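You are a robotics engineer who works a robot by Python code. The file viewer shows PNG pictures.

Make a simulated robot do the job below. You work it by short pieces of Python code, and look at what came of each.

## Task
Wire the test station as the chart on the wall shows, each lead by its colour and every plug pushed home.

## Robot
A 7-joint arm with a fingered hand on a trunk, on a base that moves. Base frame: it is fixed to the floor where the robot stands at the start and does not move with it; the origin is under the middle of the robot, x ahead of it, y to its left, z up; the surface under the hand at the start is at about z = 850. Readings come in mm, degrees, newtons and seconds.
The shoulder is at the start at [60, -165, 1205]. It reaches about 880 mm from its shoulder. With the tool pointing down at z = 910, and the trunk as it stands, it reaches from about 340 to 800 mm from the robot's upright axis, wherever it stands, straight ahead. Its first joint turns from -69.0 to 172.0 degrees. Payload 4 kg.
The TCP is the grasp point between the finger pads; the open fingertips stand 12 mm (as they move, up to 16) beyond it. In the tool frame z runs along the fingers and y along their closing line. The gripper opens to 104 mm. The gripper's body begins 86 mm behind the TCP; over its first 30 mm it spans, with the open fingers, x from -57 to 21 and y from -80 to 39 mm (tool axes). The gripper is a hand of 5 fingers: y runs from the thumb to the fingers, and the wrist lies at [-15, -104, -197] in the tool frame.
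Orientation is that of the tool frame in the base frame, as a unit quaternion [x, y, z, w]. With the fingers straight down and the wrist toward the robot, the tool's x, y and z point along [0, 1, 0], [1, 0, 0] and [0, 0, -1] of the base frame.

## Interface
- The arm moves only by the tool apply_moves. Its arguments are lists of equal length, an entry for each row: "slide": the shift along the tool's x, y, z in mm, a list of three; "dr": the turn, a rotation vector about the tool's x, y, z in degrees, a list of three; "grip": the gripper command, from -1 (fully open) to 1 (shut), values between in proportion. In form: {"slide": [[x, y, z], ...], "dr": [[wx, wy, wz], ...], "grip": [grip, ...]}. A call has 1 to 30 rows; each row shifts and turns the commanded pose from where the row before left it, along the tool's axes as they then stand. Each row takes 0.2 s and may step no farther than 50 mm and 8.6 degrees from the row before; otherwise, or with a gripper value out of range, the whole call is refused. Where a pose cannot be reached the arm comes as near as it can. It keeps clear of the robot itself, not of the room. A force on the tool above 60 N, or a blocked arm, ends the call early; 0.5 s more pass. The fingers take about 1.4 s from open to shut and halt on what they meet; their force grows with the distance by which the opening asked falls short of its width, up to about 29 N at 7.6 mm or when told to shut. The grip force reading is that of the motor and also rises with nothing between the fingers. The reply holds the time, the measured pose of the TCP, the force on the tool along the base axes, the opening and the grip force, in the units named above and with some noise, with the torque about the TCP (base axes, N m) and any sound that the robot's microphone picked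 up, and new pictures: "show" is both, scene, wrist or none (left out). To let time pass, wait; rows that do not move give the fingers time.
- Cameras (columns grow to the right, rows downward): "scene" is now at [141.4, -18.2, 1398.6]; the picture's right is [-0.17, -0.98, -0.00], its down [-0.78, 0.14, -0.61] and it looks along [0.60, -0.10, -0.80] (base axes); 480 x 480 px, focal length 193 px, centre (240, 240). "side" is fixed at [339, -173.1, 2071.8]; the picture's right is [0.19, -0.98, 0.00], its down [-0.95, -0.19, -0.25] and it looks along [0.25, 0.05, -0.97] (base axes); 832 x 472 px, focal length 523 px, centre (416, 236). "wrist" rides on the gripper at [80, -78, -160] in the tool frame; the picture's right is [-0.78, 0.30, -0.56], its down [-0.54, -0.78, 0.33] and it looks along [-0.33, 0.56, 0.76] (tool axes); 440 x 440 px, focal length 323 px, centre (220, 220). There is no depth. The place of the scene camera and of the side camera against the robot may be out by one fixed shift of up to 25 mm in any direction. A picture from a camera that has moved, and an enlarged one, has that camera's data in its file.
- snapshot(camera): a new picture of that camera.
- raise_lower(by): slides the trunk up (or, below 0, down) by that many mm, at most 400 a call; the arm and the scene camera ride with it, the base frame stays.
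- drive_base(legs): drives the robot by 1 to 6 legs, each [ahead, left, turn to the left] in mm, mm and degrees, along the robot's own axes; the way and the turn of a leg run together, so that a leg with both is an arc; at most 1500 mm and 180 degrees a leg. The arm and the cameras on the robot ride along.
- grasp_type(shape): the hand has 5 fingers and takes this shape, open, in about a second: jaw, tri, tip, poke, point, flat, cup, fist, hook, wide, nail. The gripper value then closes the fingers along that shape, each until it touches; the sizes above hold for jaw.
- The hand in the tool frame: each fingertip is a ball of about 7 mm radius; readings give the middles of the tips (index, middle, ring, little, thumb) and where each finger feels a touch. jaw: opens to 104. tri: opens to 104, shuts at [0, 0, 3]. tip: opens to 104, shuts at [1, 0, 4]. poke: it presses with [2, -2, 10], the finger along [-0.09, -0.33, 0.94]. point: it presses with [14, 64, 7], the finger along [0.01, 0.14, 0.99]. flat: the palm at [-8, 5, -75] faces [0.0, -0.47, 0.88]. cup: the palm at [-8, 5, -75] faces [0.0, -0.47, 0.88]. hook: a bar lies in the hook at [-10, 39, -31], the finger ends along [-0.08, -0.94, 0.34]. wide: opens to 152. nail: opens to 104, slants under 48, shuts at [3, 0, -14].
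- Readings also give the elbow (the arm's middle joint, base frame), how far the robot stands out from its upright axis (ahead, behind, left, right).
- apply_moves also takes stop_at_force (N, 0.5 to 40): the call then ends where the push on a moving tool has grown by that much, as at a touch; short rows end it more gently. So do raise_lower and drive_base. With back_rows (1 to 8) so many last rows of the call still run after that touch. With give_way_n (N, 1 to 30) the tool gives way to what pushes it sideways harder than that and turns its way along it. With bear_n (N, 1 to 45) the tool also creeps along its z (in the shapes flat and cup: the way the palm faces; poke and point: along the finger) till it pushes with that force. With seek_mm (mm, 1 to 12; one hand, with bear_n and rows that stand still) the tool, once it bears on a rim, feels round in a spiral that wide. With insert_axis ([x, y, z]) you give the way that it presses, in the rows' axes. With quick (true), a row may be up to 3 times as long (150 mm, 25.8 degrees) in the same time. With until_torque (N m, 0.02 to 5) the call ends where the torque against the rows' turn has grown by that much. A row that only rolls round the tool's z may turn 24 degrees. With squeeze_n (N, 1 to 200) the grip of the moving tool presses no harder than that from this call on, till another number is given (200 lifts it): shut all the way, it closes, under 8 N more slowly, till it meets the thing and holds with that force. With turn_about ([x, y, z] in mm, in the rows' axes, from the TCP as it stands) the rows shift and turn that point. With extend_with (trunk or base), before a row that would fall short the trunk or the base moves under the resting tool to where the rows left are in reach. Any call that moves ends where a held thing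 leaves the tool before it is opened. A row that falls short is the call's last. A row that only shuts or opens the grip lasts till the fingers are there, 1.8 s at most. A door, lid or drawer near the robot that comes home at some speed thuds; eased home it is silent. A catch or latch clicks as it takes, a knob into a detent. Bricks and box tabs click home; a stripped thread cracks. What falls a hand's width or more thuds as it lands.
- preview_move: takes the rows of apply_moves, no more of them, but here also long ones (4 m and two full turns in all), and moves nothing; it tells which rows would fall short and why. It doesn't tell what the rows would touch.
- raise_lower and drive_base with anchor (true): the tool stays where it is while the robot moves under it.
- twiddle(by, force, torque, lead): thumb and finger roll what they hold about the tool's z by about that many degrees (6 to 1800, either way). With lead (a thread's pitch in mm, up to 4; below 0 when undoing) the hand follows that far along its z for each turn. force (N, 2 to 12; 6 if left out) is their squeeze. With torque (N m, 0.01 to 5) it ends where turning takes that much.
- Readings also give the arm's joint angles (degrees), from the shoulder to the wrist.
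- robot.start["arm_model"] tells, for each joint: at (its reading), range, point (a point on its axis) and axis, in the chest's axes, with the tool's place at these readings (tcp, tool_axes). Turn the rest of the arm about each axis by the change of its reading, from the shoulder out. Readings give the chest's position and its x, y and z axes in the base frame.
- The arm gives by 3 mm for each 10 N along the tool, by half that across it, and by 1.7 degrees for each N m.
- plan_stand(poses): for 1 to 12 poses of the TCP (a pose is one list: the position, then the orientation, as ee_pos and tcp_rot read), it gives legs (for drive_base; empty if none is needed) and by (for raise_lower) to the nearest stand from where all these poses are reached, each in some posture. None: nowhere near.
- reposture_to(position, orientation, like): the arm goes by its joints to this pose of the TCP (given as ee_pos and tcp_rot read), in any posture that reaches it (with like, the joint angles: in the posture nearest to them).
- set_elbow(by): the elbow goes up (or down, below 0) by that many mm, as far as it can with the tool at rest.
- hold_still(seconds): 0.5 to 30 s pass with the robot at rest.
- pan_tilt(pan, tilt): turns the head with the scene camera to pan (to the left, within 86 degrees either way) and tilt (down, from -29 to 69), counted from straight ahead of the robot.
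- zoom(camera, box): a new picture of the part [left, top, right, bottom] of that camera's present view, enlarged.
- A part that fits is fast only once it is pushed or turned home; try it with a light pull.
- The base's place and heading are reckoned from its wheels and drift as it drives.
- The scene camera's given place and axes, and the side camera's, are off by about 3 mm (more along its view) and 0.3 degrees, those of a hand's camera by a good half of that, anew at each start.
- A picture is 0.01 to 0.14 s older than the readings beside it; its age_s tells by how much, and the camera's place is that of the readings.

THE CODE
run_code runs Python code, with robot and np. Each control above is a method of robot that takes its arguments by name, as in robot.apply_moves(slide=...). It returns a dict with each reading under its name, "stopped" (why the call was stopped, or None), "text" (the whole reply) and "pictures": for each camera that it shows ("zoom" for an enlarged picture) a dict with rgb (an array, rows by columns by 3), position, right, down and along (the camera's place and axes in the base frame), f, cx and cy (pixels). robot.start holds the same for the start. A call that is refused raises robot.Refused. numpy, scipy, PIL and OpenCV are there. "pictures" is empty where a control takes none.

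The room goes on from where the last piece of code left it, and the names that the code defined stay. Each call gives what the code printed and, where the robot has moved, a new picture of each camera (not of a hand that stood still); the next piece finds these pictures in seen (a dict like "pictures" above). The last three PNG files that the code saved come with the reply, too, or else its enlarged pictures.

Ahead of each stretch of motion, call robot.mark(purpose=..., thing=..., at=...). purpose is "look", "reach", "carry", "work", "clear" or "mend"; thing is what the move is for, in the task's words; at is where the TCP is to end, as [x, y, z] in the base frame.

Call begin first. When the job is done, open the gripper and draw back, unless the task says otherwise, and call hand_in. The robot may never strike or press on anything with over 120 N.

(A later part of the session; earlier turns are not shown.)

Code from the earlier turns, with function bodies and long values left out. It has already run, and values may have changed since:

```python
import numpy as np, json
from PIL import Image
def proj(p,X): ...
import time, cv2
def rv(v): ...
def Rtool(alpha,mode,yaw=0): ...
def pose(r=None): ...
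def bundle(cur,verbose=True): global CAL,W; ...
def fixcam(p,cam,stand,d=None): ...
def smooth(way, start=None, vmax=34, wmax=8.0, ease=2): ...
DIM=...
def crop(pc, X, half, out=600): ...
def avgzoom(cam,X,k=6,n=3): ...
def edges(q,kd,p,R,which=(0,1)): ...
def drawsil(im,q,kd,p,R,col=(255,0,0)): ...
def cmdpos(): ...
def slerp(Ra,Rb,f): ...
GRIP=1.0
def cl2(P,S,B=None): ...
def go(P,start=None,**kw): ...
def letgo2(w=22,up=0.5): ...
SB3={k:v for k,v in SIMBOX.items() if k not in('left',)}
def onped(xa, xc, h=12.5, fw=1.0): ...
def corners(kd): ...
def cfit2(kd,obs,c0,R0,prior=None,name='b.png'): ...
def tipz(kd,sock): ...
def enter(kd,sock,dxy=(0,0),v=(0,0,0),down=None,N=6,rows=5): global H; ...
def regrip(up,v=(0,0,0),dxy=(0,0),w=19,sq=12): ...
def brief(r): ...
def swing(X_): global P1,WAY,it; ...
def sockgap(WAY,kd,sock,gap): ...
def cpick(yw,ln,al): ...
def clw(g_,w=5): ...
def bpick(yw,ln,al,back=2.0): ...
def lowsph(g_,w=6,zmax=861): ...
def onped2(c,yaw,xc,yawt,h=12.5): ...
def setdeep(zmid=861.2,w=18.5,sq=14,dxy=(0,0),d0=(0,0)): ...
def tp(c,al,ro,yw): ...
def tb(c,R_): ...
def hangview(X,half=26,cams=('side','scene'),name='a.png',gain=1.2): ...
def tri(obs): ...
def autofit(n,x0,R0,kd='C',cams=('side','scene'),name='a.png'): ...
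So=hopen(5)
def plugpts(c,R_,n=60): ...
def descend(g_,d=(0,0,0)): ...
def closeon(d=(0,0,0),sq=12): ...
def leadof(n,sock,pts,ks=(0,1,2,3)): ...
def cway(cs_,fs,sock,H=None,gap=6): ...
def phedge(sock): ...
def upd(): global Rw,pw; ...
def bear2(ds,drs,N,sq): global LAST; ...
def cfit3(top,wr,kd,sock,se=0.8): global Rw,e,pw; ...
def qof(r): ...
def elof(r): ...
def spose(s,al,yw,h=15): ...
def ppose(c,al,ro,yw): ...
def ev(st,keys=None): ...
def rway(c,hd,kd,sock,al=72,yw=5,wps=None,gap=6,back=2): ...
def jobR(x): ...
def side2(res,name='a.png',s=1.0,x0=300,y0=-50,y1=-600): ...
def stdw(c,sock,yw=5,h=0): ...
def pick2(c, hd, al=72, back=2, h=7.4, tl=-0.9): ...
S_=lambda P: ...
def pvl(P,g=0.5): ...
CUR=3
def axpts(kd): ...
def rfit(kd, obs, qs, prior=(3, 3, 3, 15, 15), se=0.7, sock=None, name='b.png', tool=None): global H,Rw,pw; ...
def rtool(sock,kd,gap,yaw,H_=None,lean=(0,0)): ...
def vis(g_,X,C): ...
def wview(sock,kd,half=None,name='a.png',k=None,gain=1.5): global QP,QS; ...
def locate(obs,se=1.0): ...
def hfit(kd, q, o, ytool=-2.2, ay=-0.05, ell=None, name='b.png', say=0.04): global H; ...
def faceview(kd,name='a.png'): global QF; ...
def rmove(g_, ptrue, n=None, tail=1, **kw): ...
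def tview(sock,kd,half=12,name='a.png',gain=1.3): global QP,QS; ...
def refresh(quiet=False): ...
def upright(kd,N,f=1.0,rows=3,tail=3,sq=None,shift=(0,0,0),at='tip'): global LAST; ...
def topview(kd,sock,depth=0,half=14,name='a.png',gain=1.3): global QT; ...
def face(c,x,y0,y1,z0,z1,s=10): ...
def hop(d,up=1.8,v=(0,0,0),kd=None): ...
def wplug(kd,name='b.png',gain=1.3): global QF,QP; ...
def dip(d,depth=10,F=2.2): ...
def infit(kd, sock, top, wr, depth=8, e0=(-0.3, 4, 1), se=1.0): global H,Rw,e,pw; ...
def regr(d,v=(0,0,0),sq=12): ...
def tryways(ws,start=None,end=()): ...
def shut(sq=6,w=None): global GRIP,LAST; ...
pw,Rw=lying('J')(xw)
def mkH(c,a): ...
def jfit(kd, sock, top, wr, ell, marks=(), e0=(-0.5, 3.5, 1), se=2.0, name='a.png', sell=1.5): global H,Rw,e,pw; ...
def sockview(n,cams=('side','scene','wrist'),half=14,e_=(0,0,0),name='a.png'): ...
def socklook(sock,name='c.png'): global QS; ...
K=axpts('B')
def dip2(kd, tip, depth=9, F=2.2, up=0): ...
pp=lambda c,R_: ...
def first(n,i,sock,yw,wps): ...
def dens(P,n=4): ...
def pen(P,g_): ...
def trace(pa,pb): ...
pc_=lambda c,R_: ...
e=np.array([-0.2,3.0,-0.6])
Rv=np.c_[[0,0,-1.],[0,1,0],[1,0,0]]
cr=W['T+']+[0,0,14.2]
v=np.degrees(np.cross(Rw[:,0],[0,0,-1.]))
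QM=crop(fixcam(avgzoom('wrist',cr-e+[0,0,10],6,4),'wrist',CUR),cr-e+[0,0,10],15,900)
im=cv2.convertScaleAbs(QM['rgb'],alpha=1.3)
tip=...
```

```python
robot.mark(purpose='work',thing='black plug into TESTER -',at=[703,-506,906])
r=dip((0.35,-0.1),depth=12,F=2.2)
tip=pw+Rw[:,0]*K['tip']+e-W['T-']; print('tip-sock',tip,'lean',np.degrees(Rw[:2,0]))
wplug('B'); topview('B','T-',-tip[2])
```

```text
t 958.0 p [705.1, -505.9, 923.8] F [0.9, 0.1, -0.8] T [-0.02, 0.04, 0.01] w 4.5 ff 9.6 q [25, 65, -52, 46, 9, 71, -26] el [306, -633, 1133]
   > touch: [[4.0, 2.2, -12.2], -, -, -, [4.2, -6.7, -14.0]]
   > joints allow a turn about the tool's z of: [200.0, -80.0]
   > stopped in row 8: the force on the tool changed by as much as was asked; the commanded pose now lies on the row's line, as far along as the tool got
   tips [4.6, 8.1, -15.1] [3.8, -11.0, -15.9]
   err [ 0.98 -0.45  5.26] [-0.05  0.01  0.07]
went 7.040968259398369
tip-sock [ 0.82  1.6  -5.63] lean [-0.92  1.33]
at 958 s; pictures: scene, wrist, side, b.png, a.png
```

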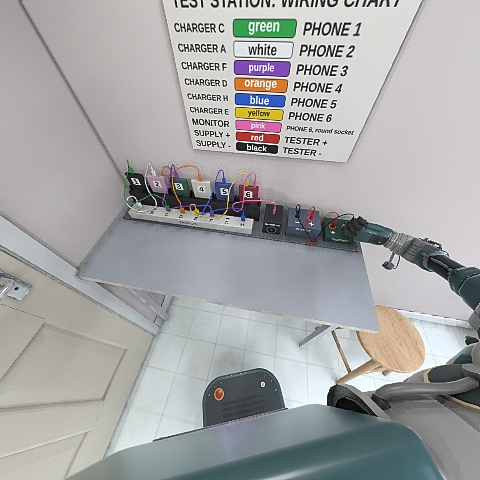

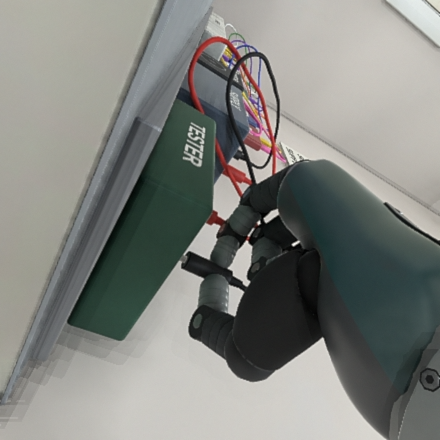

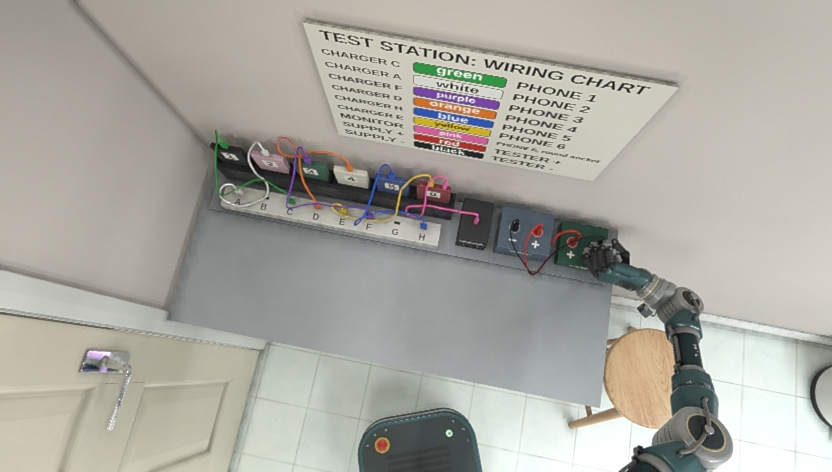

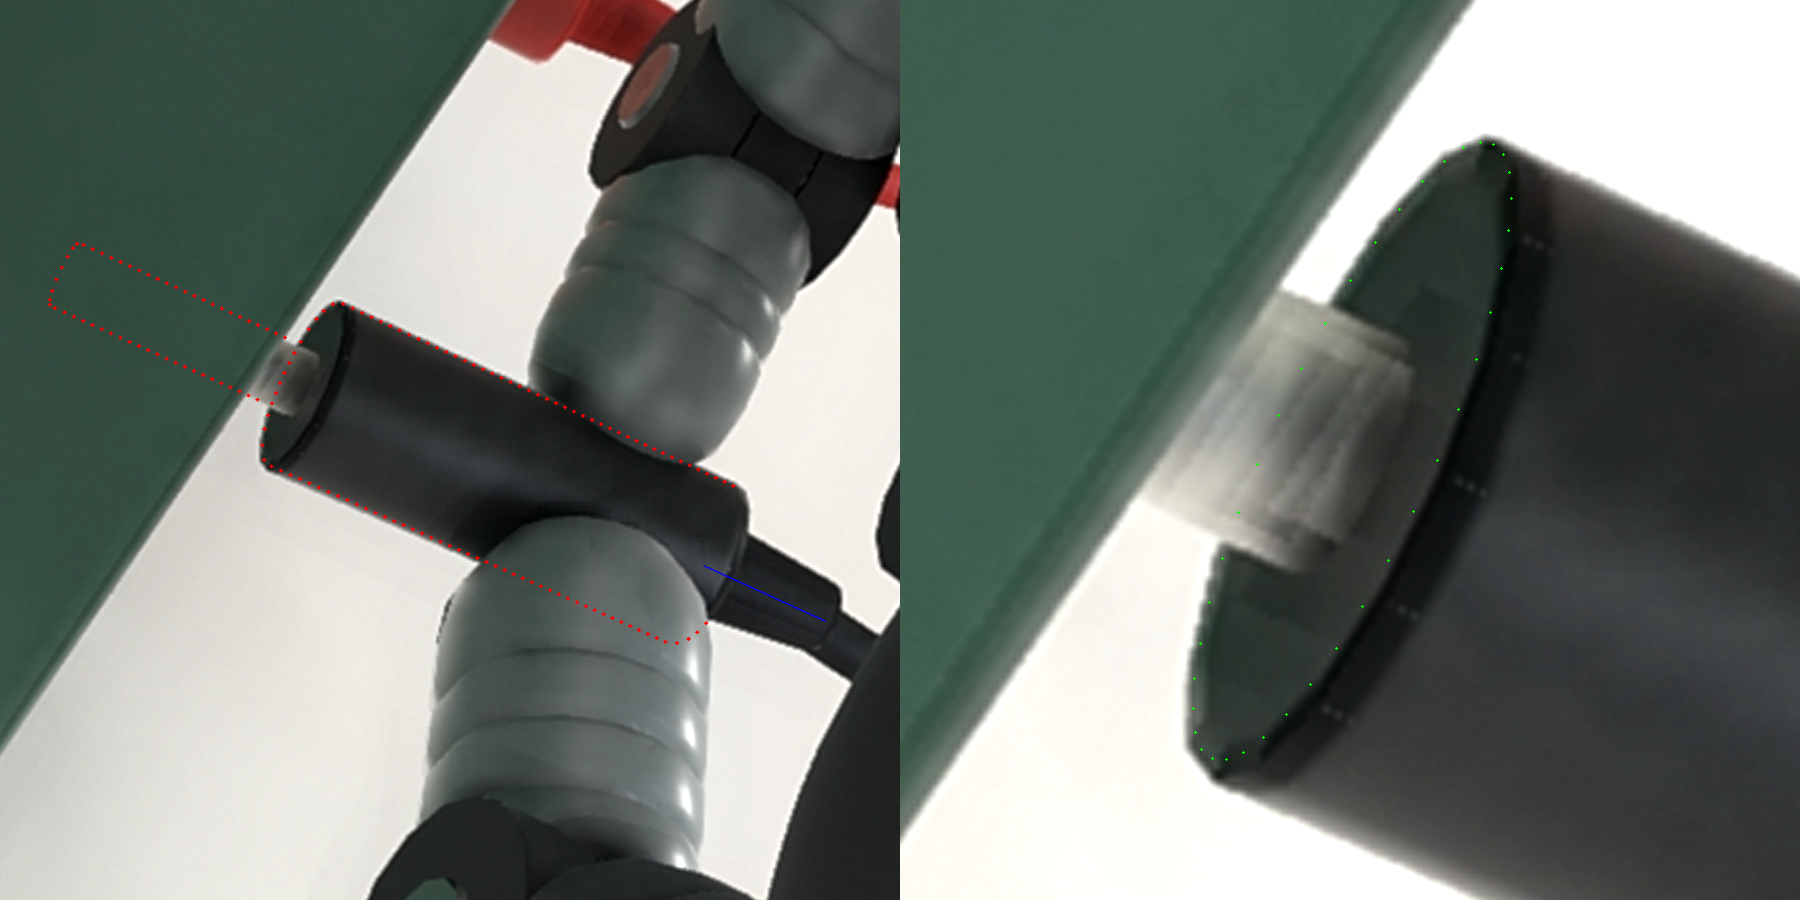

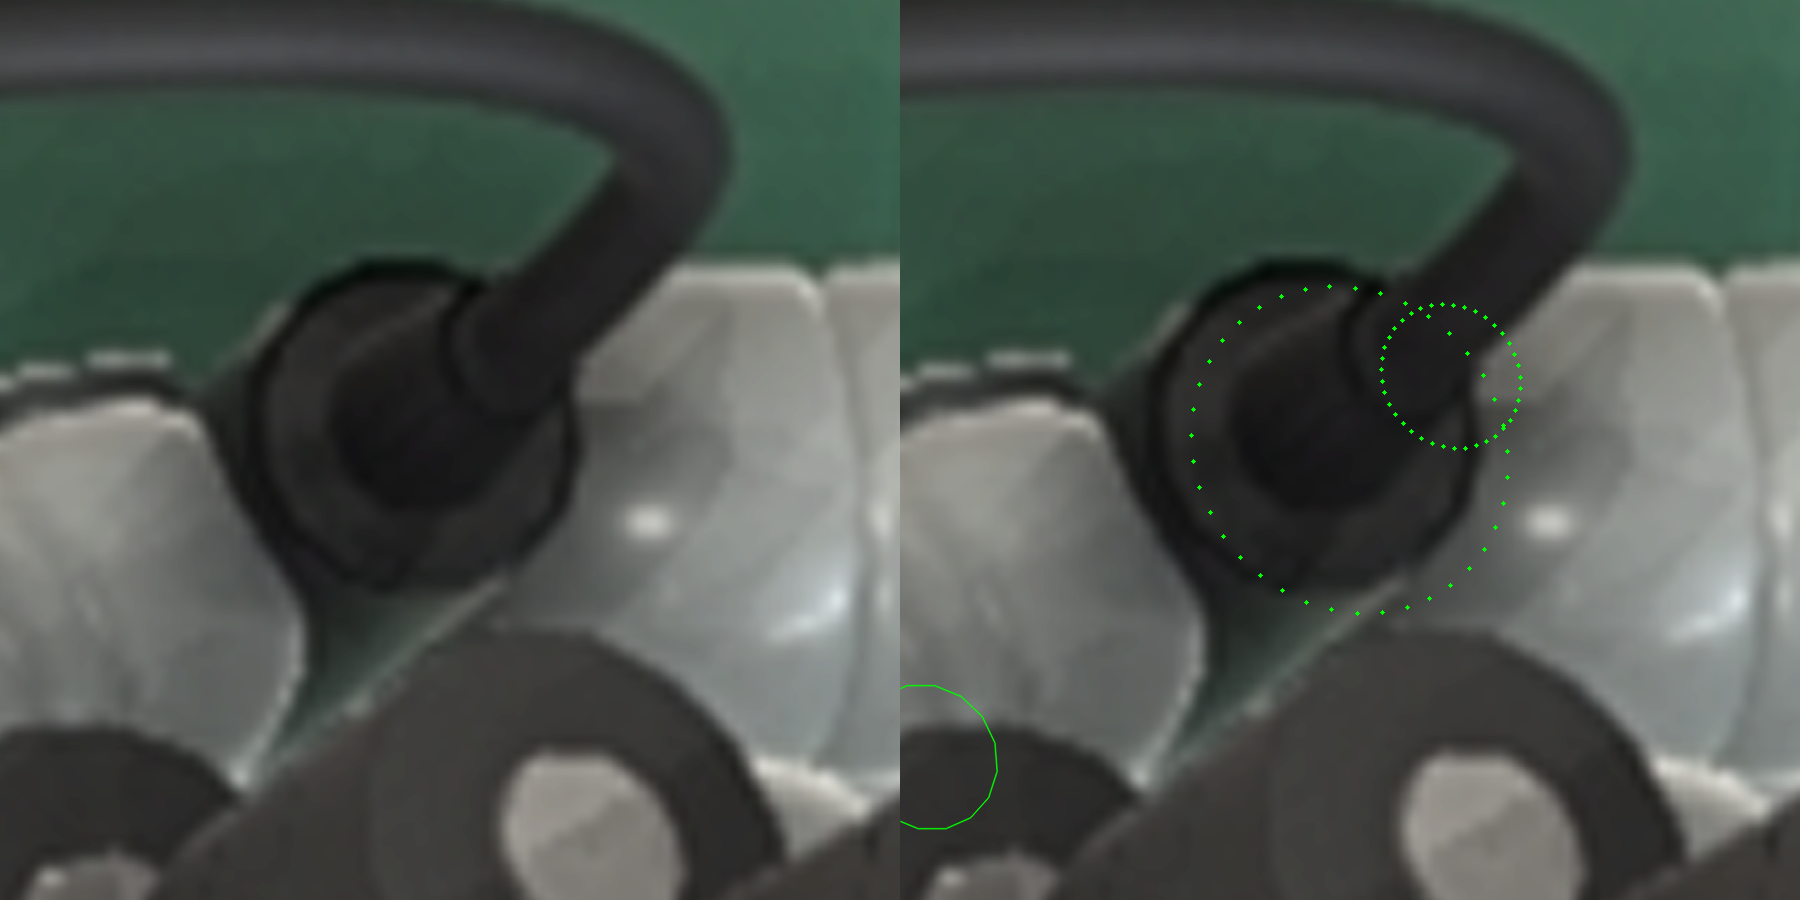

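```python
p0=pose()[0]
r=bear2([(-0.4,-0.1,0),(-0.3,-0.05,0)]+[(0,0,0)]*4,[(0,0,0)]*6,7,15); refresh(); upd(); print(pose()[0]-p0)
tip=pw+Rw[:,0]*K['tip']+e-W['T-']; print('tip-sock',tip)
Rw=Rv.copy(); topview('B','T-',-tip[2]-1); upd(); wplug('B')
```

```text
t 959.5 p [703.6, -505.5, 918.5] F [-0.3, -0.8, 3.9] T [-0.06, 0.05, 0.03] w 3.6 ff 15.3 q [26, 64, -52, 44, 9, 72, -27] el [308, -630, 1128]
   > mean force: [0.21, -1.28, 3.14]
   > touch: [[2.2, 2.5, -11.2], -, -, -, [4.1, -7.2, -14.1]]
   > joints allow a turn about the tool's z of: [210.0, -80.0]
   tips [3.3, 7.8, -12.9] [3.0, -12.1, -15.4]
went 4.501909585012299
pose moved [ 1.2 -1.  -1.6] [-0.14 -0.08 -0.17]
[-0.2  -2.08 -6.05]
tip-sock [  0.72  -0.53 -11.7 ]
at 960 s; pictures: scene, wrist, side, a.png, b.png
```

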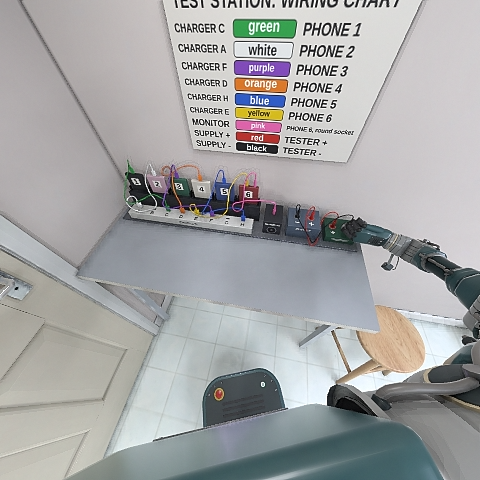

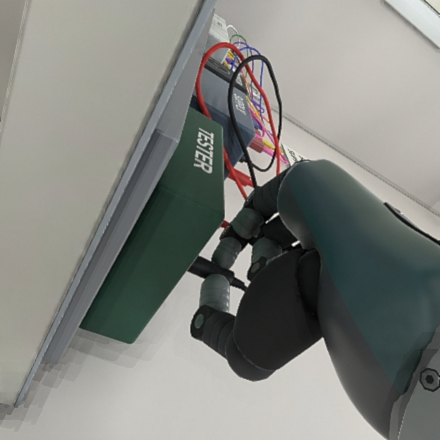

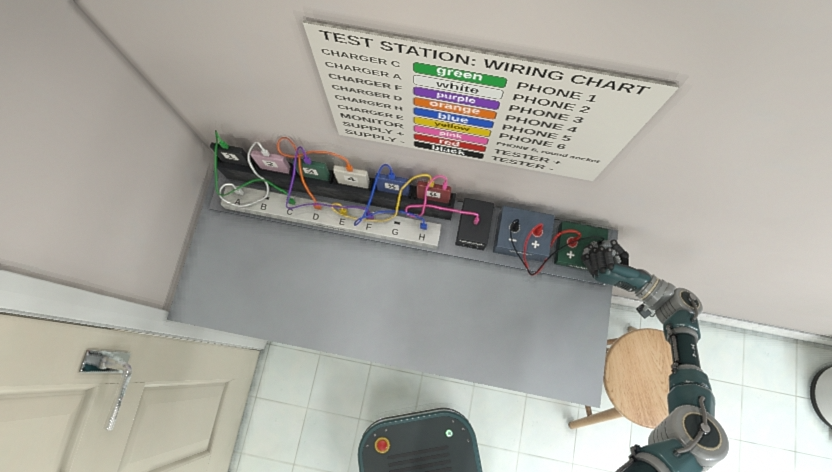

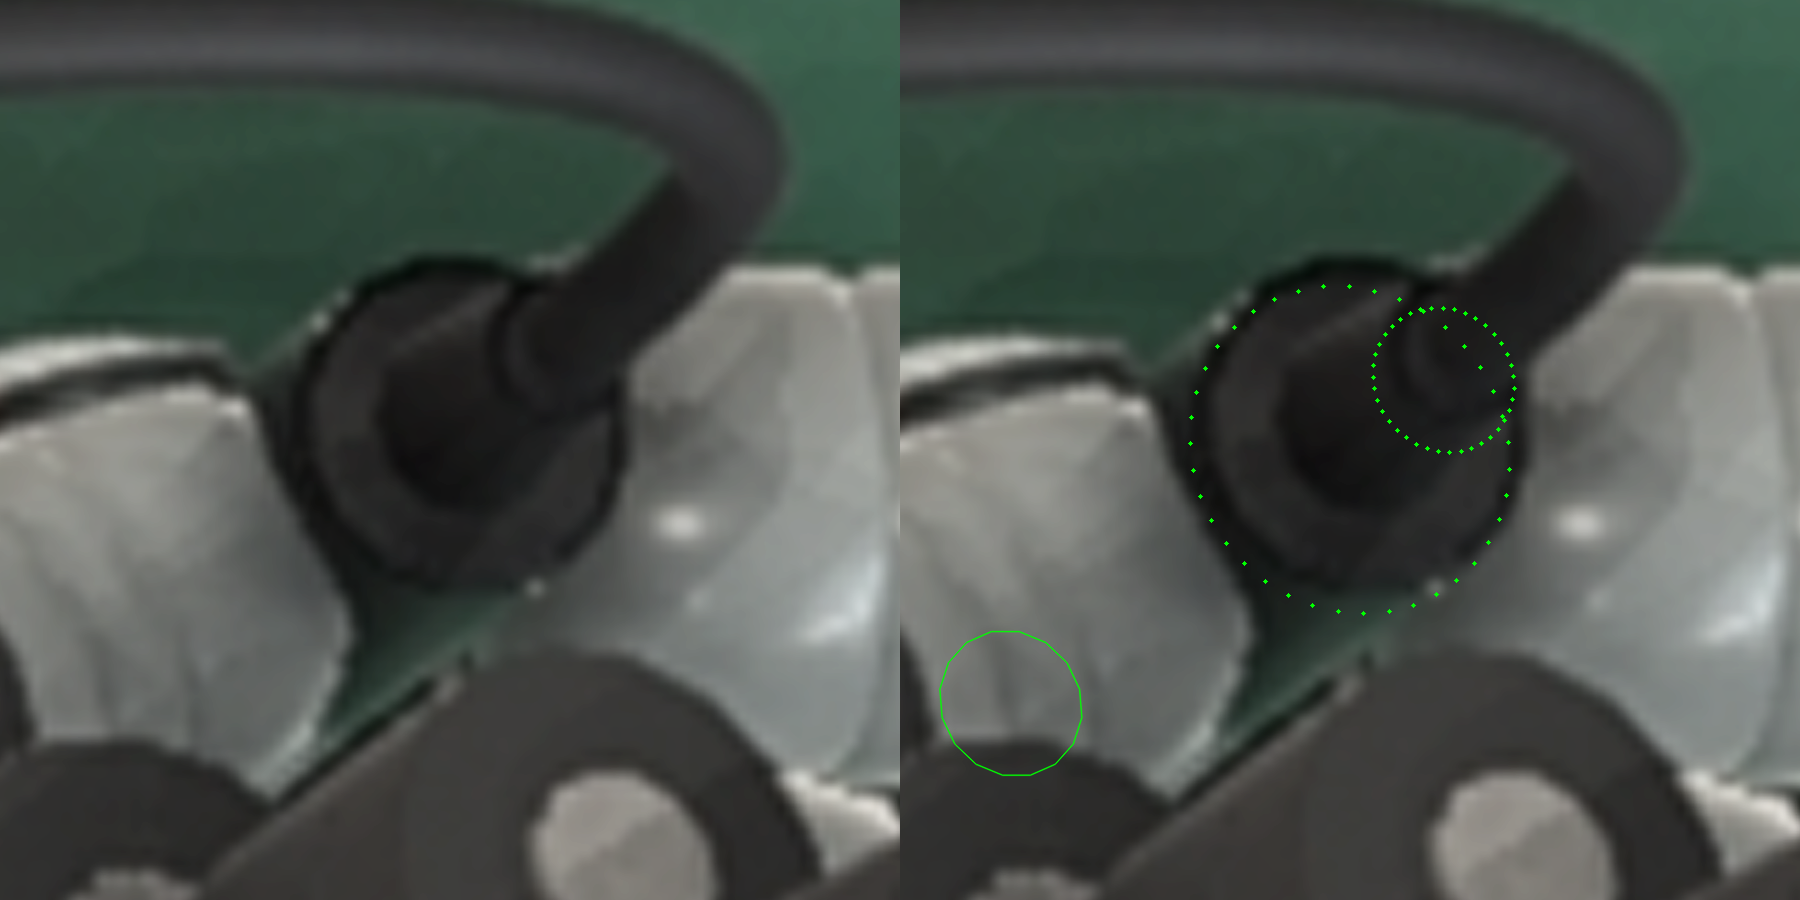

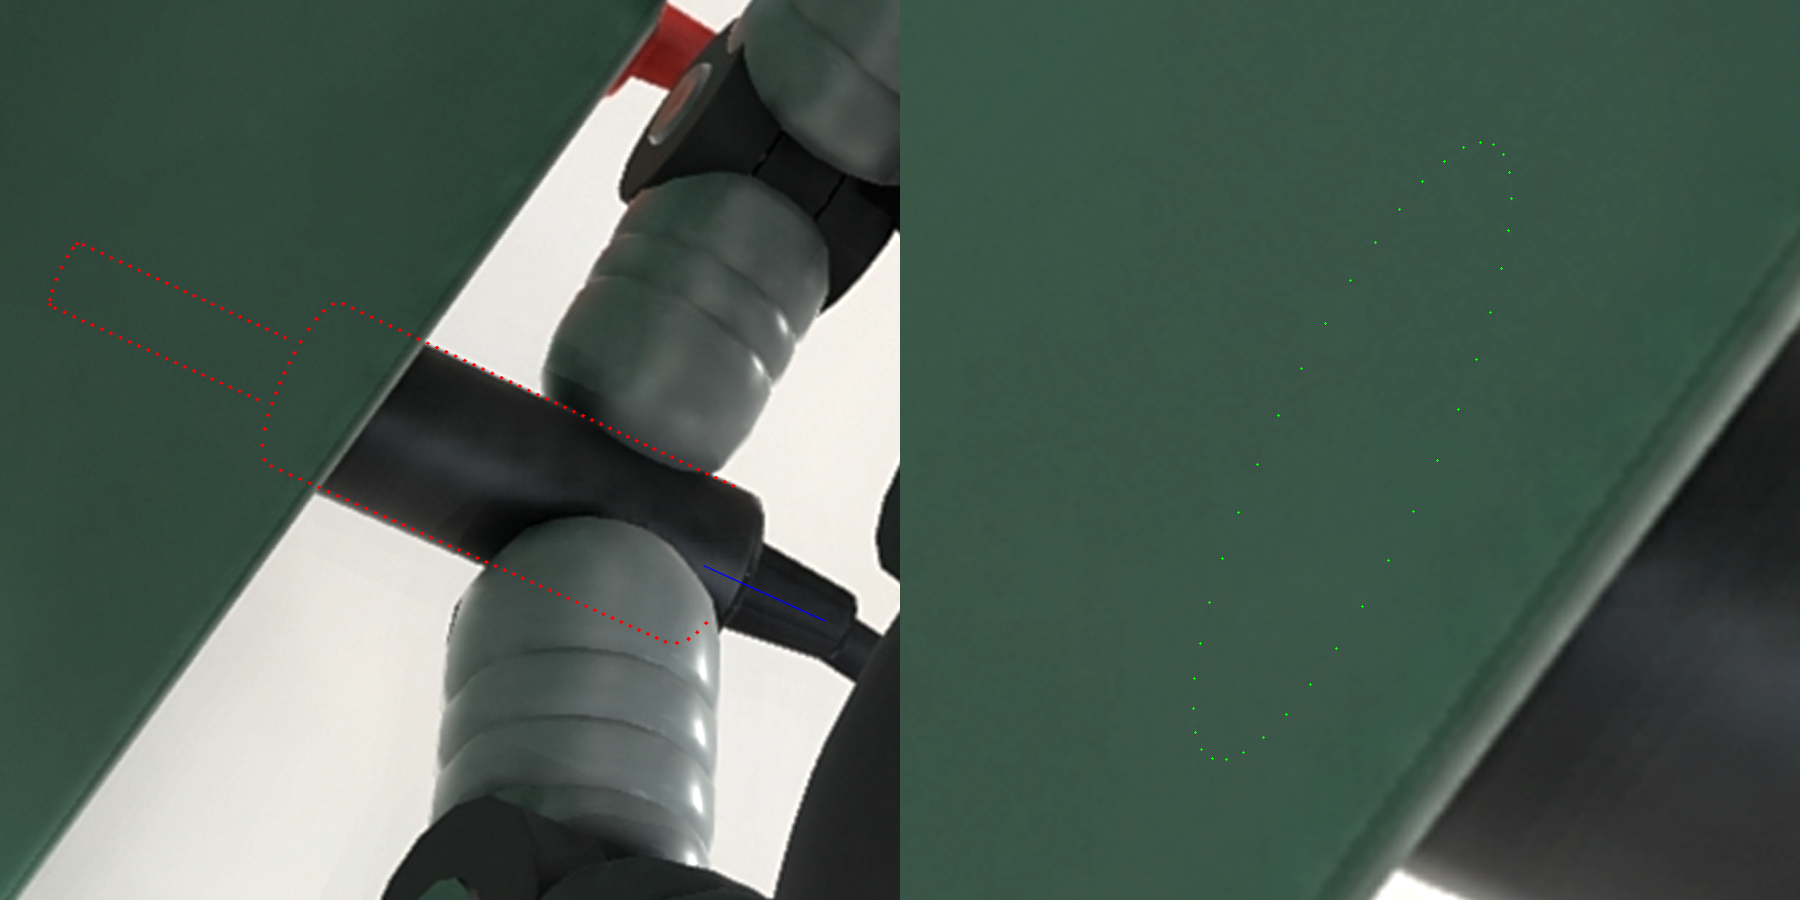

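```python
p0=pose()[0]
r=bear2([(-0.2,-0.15,0),(-0.1,0,0)]+[(0,0,0)]*7,[(0,0,0)]*9,15,22); refresh(); upd(); print(pose()[0]-p0)
tip=pw+Rw[:,0]*K['tip']+e-W['T-']; print('tip-sock',tip)
Rw=Rv.copy(); topview('B','T-',16.3); upd()
```

```text
t 961.5 p [703.5, -505.5, 909.0] F [-0.5, -0.4, 13.8] T [-0.1, 0.14, 0.02] w 3.5 ff 22.1 q [26, 61, -53, 41, 8, 74, -27] el [314, -622, 1117]
   > mean force: [0.25, -0.78, 10.41]
   > touch: [[1.9, 2.6, -12.1], -, -, -, [2.2, -6.0, -12.8]]
   > joints allow a turn about the tool's z of: [210.0, -80.0]
   > heard: snap
   tips [3.3, 7.8, -12.9] [1.3, -11.3, -16.2]
went 7.9495386511194965
pose moved [ 1.8  0.5 -0.5] [ 0.08  0.04 -0.04]
[ 0.47  1.48 -8.44]
tip-sock [  1.31   1.16 -20.21]
at 962 s; pictures: scene, wrist, side, a.png
```

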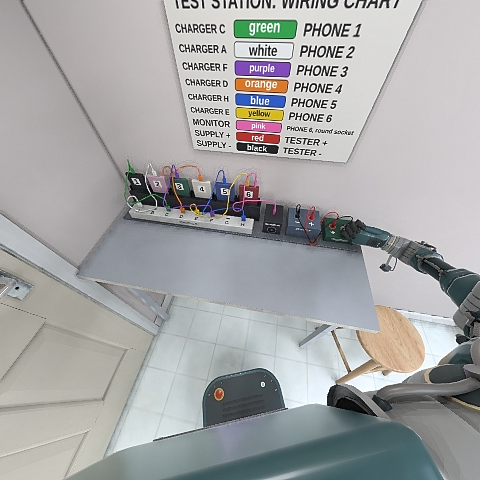

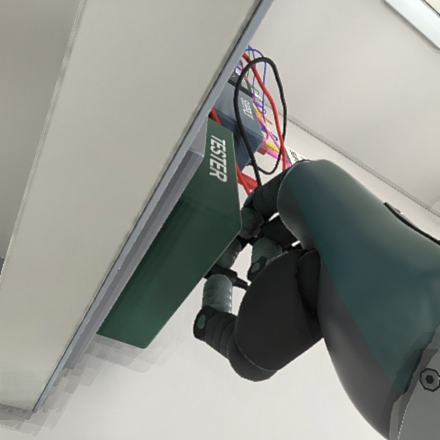

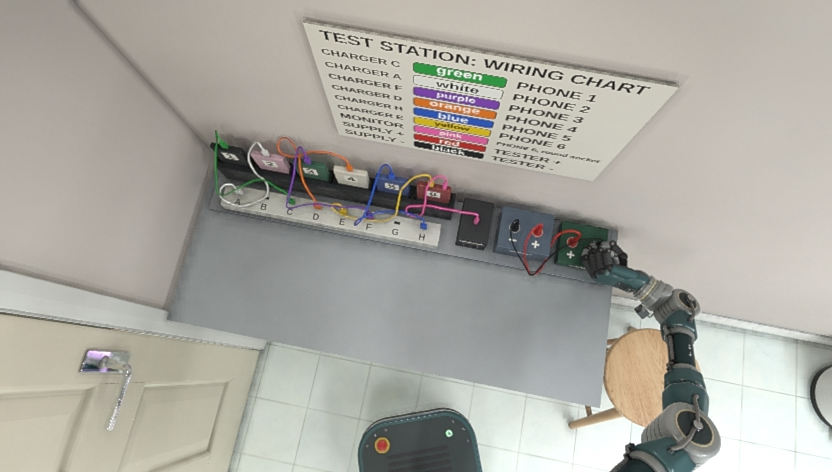

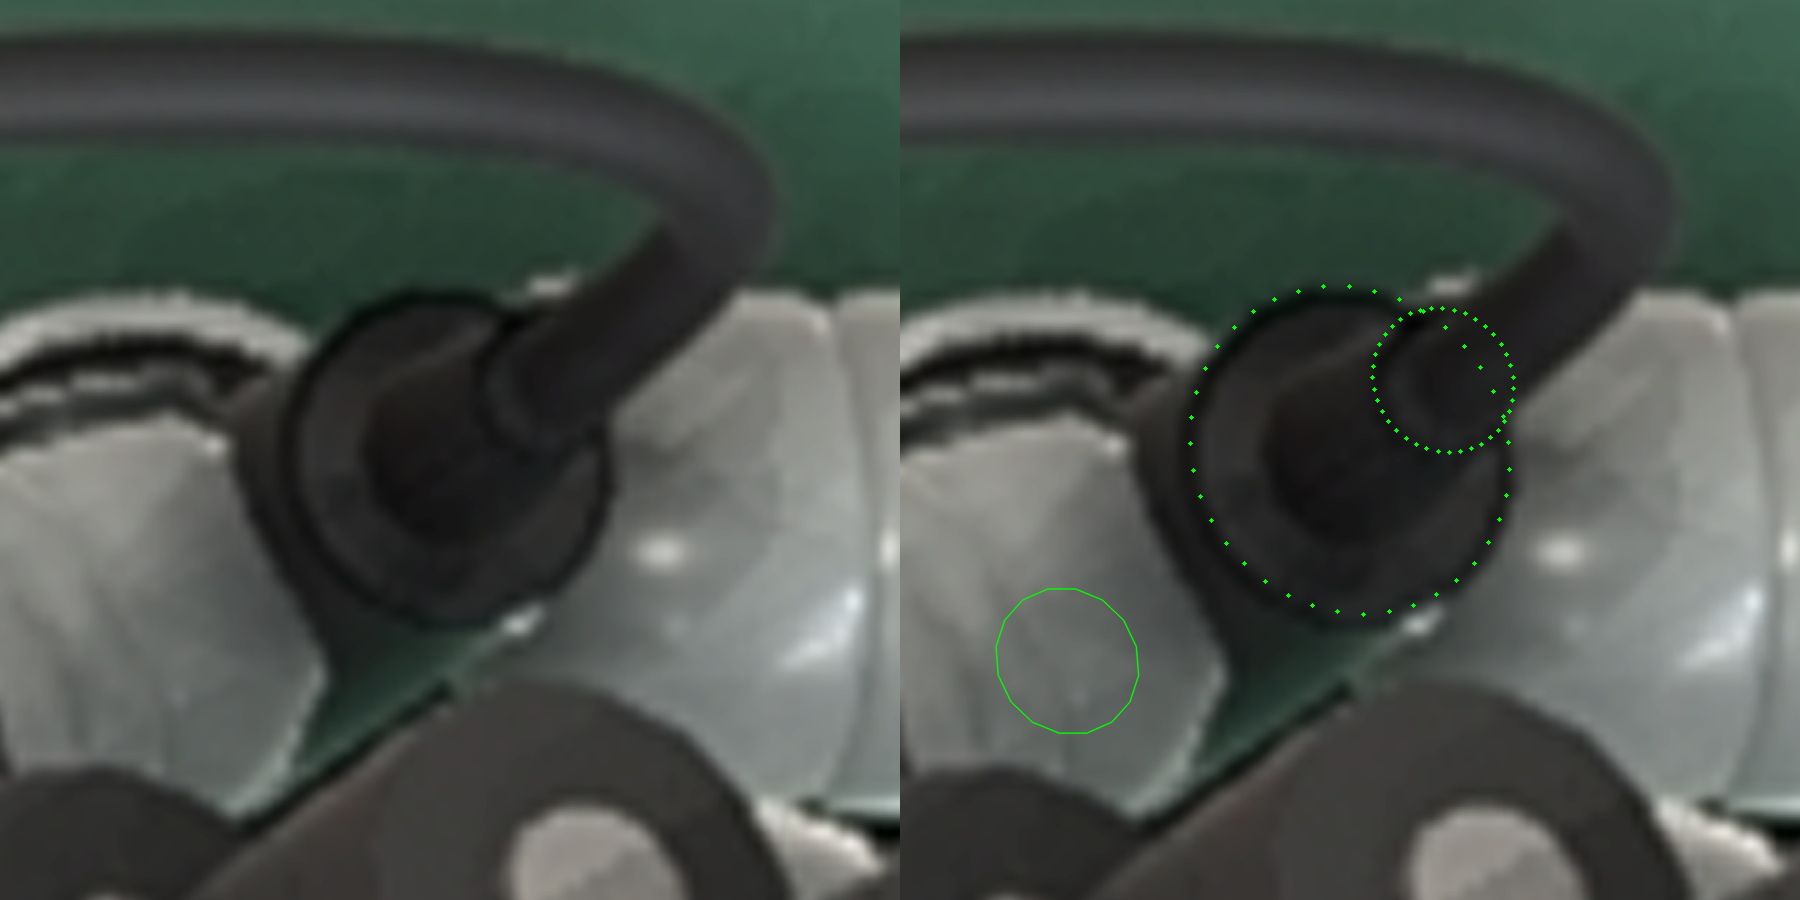

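```python
robot.mark(purpose='clear',thing='black plug in TESTER -',at=[560,-580,1010])
r=letgo2(21,up=2.0); refresh(True); p,R=pose()
R2=rv(R[:,1]*0)@Rtool(22,'TD',22)
way=[(p-R[:,2]*45+[0,0,6],R),(np.array([610,-552,960.]),slerp(R,R2,0.6)),(np.array([560,-575,1010.]),R2)]
P=smooth(way,vmax=28); print(len(P),cl2(P[2:],So,SB3))
G=[GRIP if np.linalg.norm(a-p)<60 else -1.0 for a,b in P]+[-1.0]*2; print(G)
r=go(P+[P[-1]]*2,grip=G); refresh(True)
```

```text
unloaded [-2.7, -1.5, 6.4]
t 964.7 p [702.1, -505.7, 910.2] F [-0.4, -0.1, -0.1] T [0.01, -0.02, -0.03] w 21.2 ff 0.0 q [25, 62, -52, 43, 8, 73, -27] el [312, -629, 1122]
   > mean force: [-0.9, -0.05, 0.65]
   > joints allow a turn about the tool's z of: [210.0, -80.0]
   tips [2.3, 18.6, -12.6] [2.1, -19.7, -14.8]
9 {}
[0.5961538461538461, 0.5961538461538461, 0.5961538461538461, -1.0, -1.0, -1.0, -1.0, -1.0, -1.0, -1.0, -1.0]
t 967.3 p [560.6, -575.3, 1008.7] F [-0.3, -0.6, -0.6] T [0.04, -0.02, 0.01] w 97.7 ff 0.0 q [-2, 109, -61, 89, 42, 66, -42] el [253, -680, 1360]
   > mean force: [0.01, 0.13, -0.01]
   > joints allow a turn about the tool's z of: [190.0, -260.0]
   tips [0.4, 58.1, 1.9] [0.2, -60.8, 0.9]
   err [ 0.6 -0.3 -1.3] [-0.2   0.06  0.13]
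at 968 s; pictures: scene, wrist, side
```

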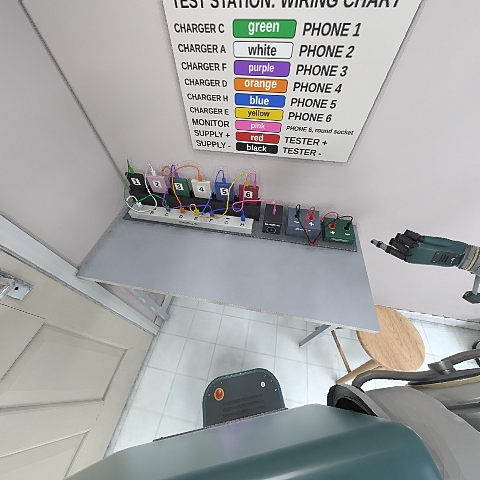

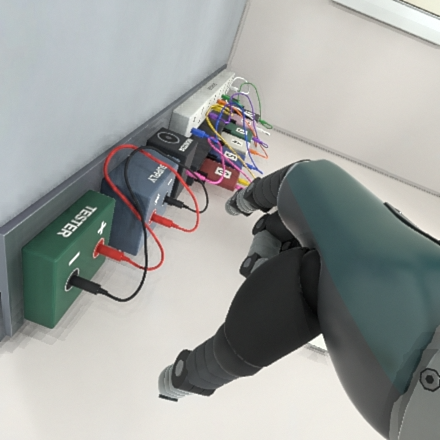

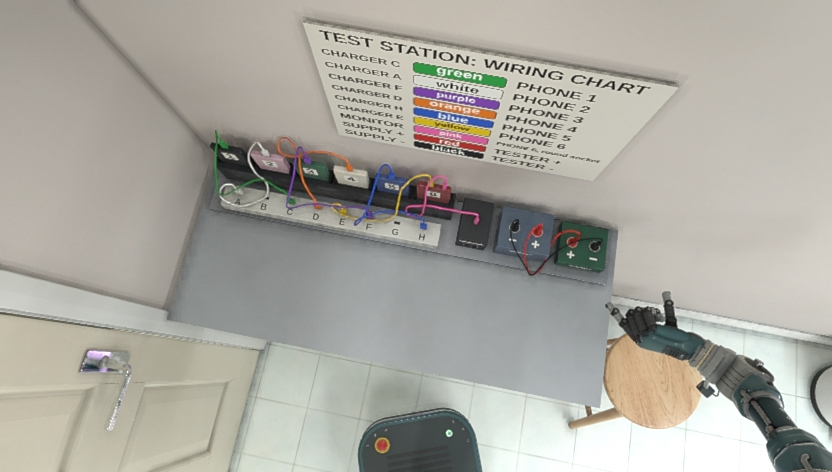

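```python
SEAT=[('C','A'),('P1','C'),('A','A'),('P2','C'),('F','A'),('P3','C'),('D','A'),('P4','C'),('H','A'),('P5','C'),('E','A'),('P6','C'),('MON','J'),('J6','J'),('S+','B'),('T+','B'),('S-','B'),('T-','B')]
def tile(s,kd,cam,sz=300,ov=True):
    c=W[s]+[0,0,DIM[kd]['L']/2+0.1]; q=crop(fixcam(avgzoom(cam,c,6,3),cam,CUR),c,24,sz); im=cv2.convertScaleAbs(q['rgb'],alpha=1.25)
    if ov:
        E=edges(q,kd,c,Rv); X=np.array([a[0] for a in E])@Rv.T+c; X=X[X[:,2]>W[s][2]-0.1][::3]
        for u in proj(q,X): cv2.circle(im,tuple(map(int,u)),1,(0,255,255),-1)
    cv2.putText(im,s,(4,20),0,0.7,(255,255,0),2); return im
for cam,name in (('scene','a.png'),('side','b.png')):
    T=[tile(s,kd,cam) for s,kd in SEAT]; Image.fromarray(np.vstack([np.hstack(T[i:i+6]) for i in (0,6,12)])).save(name)
X=np.array([690,110,950.]); q=crop(fixcam(avgzoom('side',X,2.6,3),'side',CUR),X,310,1400); Image.fromarray(cv2.convertScaleAbs(q['rgb'][380:1000],alpha=1.2)).save('c.png')
```

```text
at 1108 s; pictures: a.png, b.png, c.png
```

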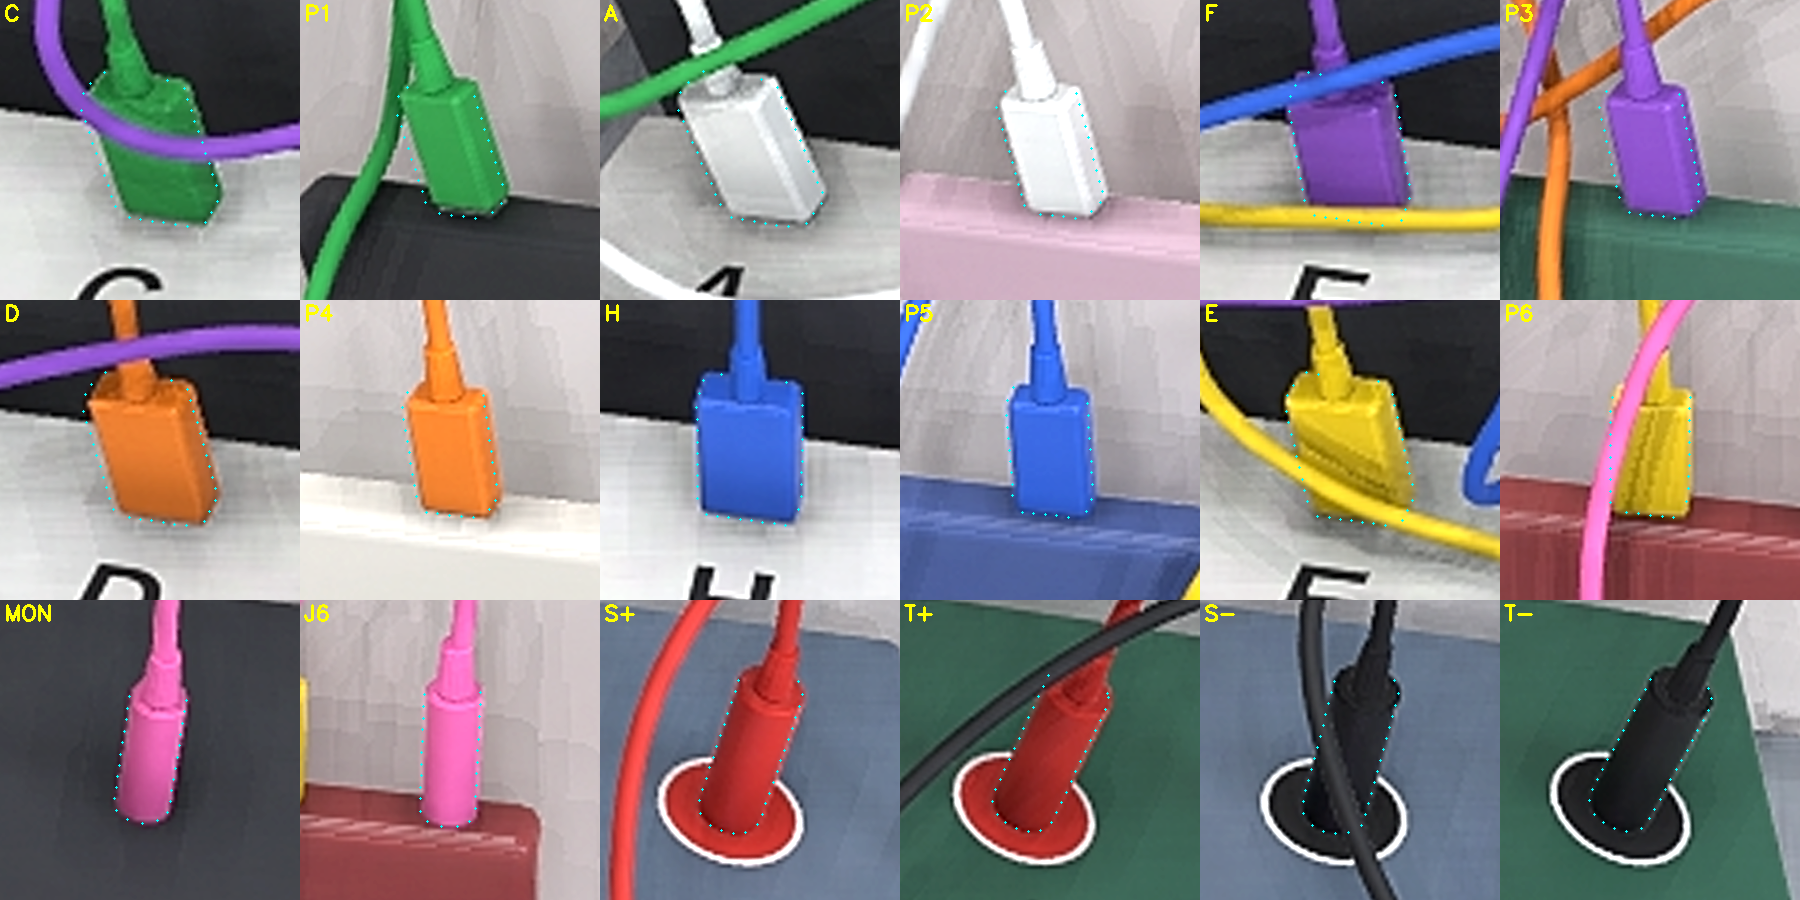

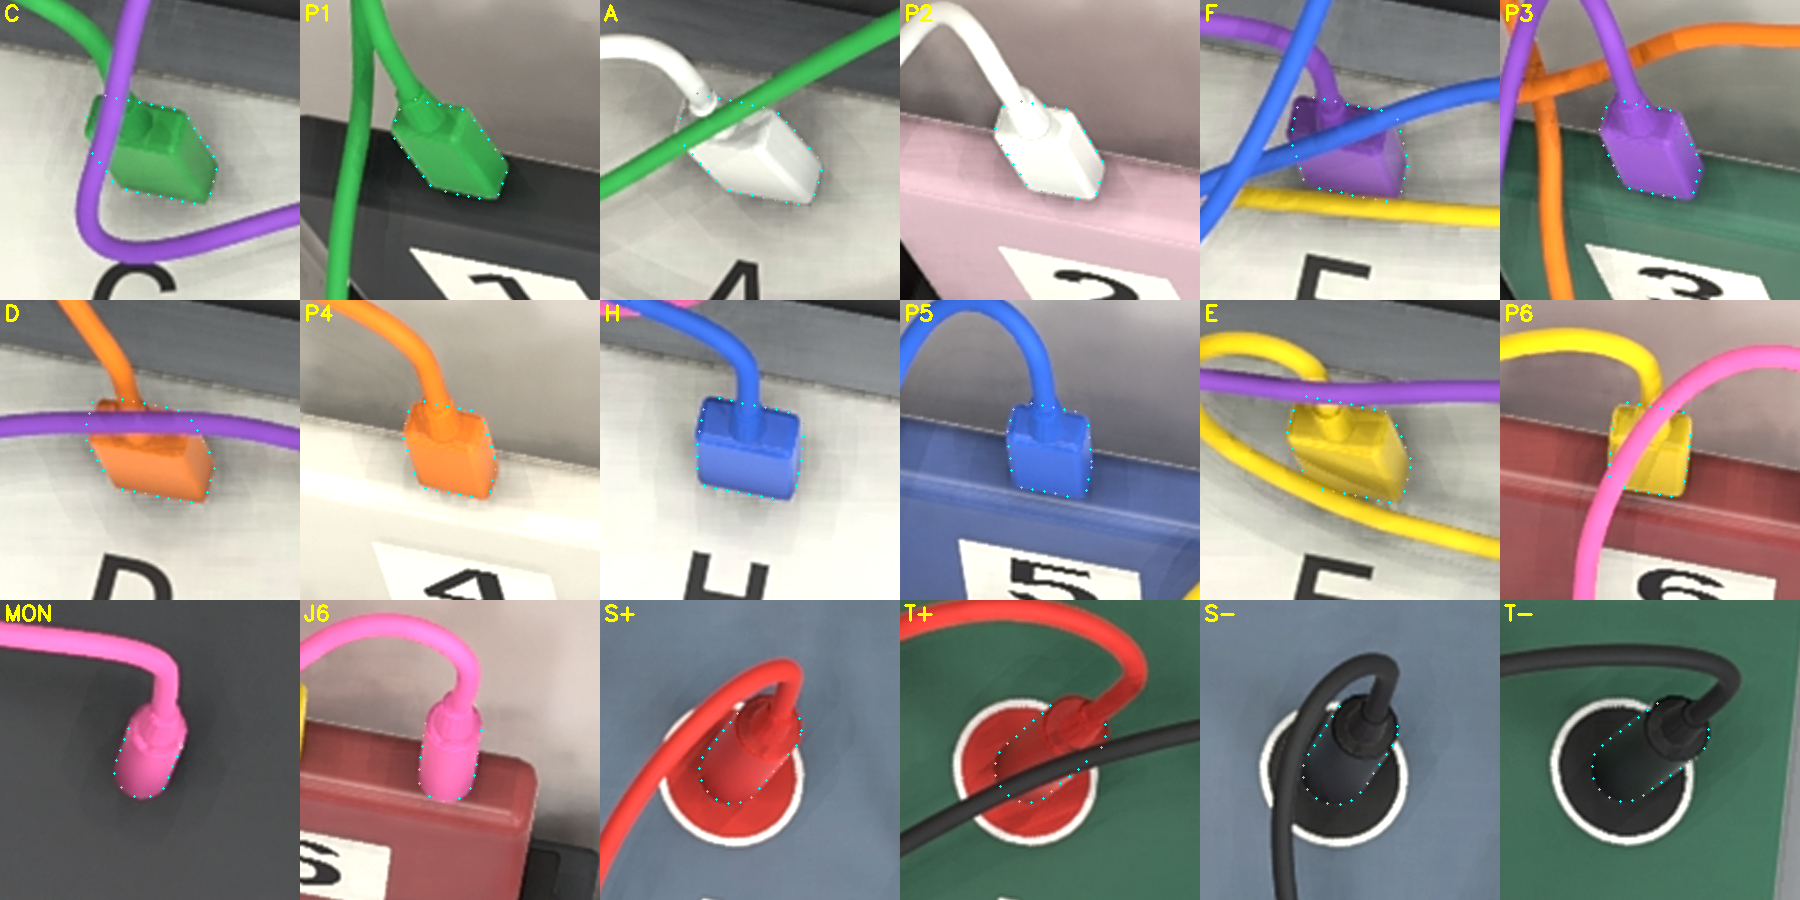

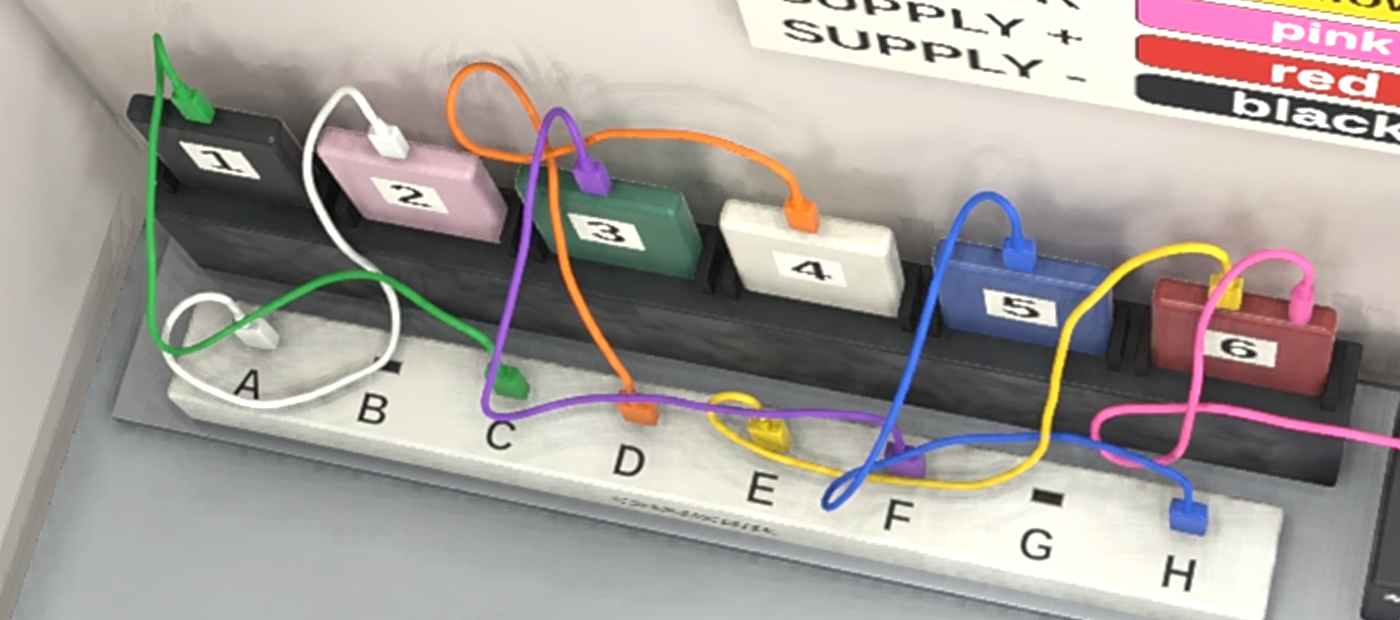

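```python
o=[]
for s,cam in (('P1','scene'),('P3','scene'),('P1','side')):
    c=W[s]+[0,0,11.1]; q=crop(fixcam(avgzoom(cam,c,6,6),cam,CUR),c,17,600); im=cv2.convertScaleAbs(q['rgb'],alpha=1.3); o.append(im)
    cs_=[q]
Image.fromarray(np.hstack(o)).save('a.png')
z=robot.zoom(camera='scene',box=[160,0,400,170])['pictures']['zoom']['rgb']; Image.fromarray(z).save('b.png')
X=W['T-']+[0,25,15]; q=crop(fixcam(avgzoom('wrist',X,4,2),'wrist',CUR),X,55,800); Image.fromarray(q['rgb']).save('c.png')
```

```text
at 1136 s; pictures: a.png, b.png, c.png
```

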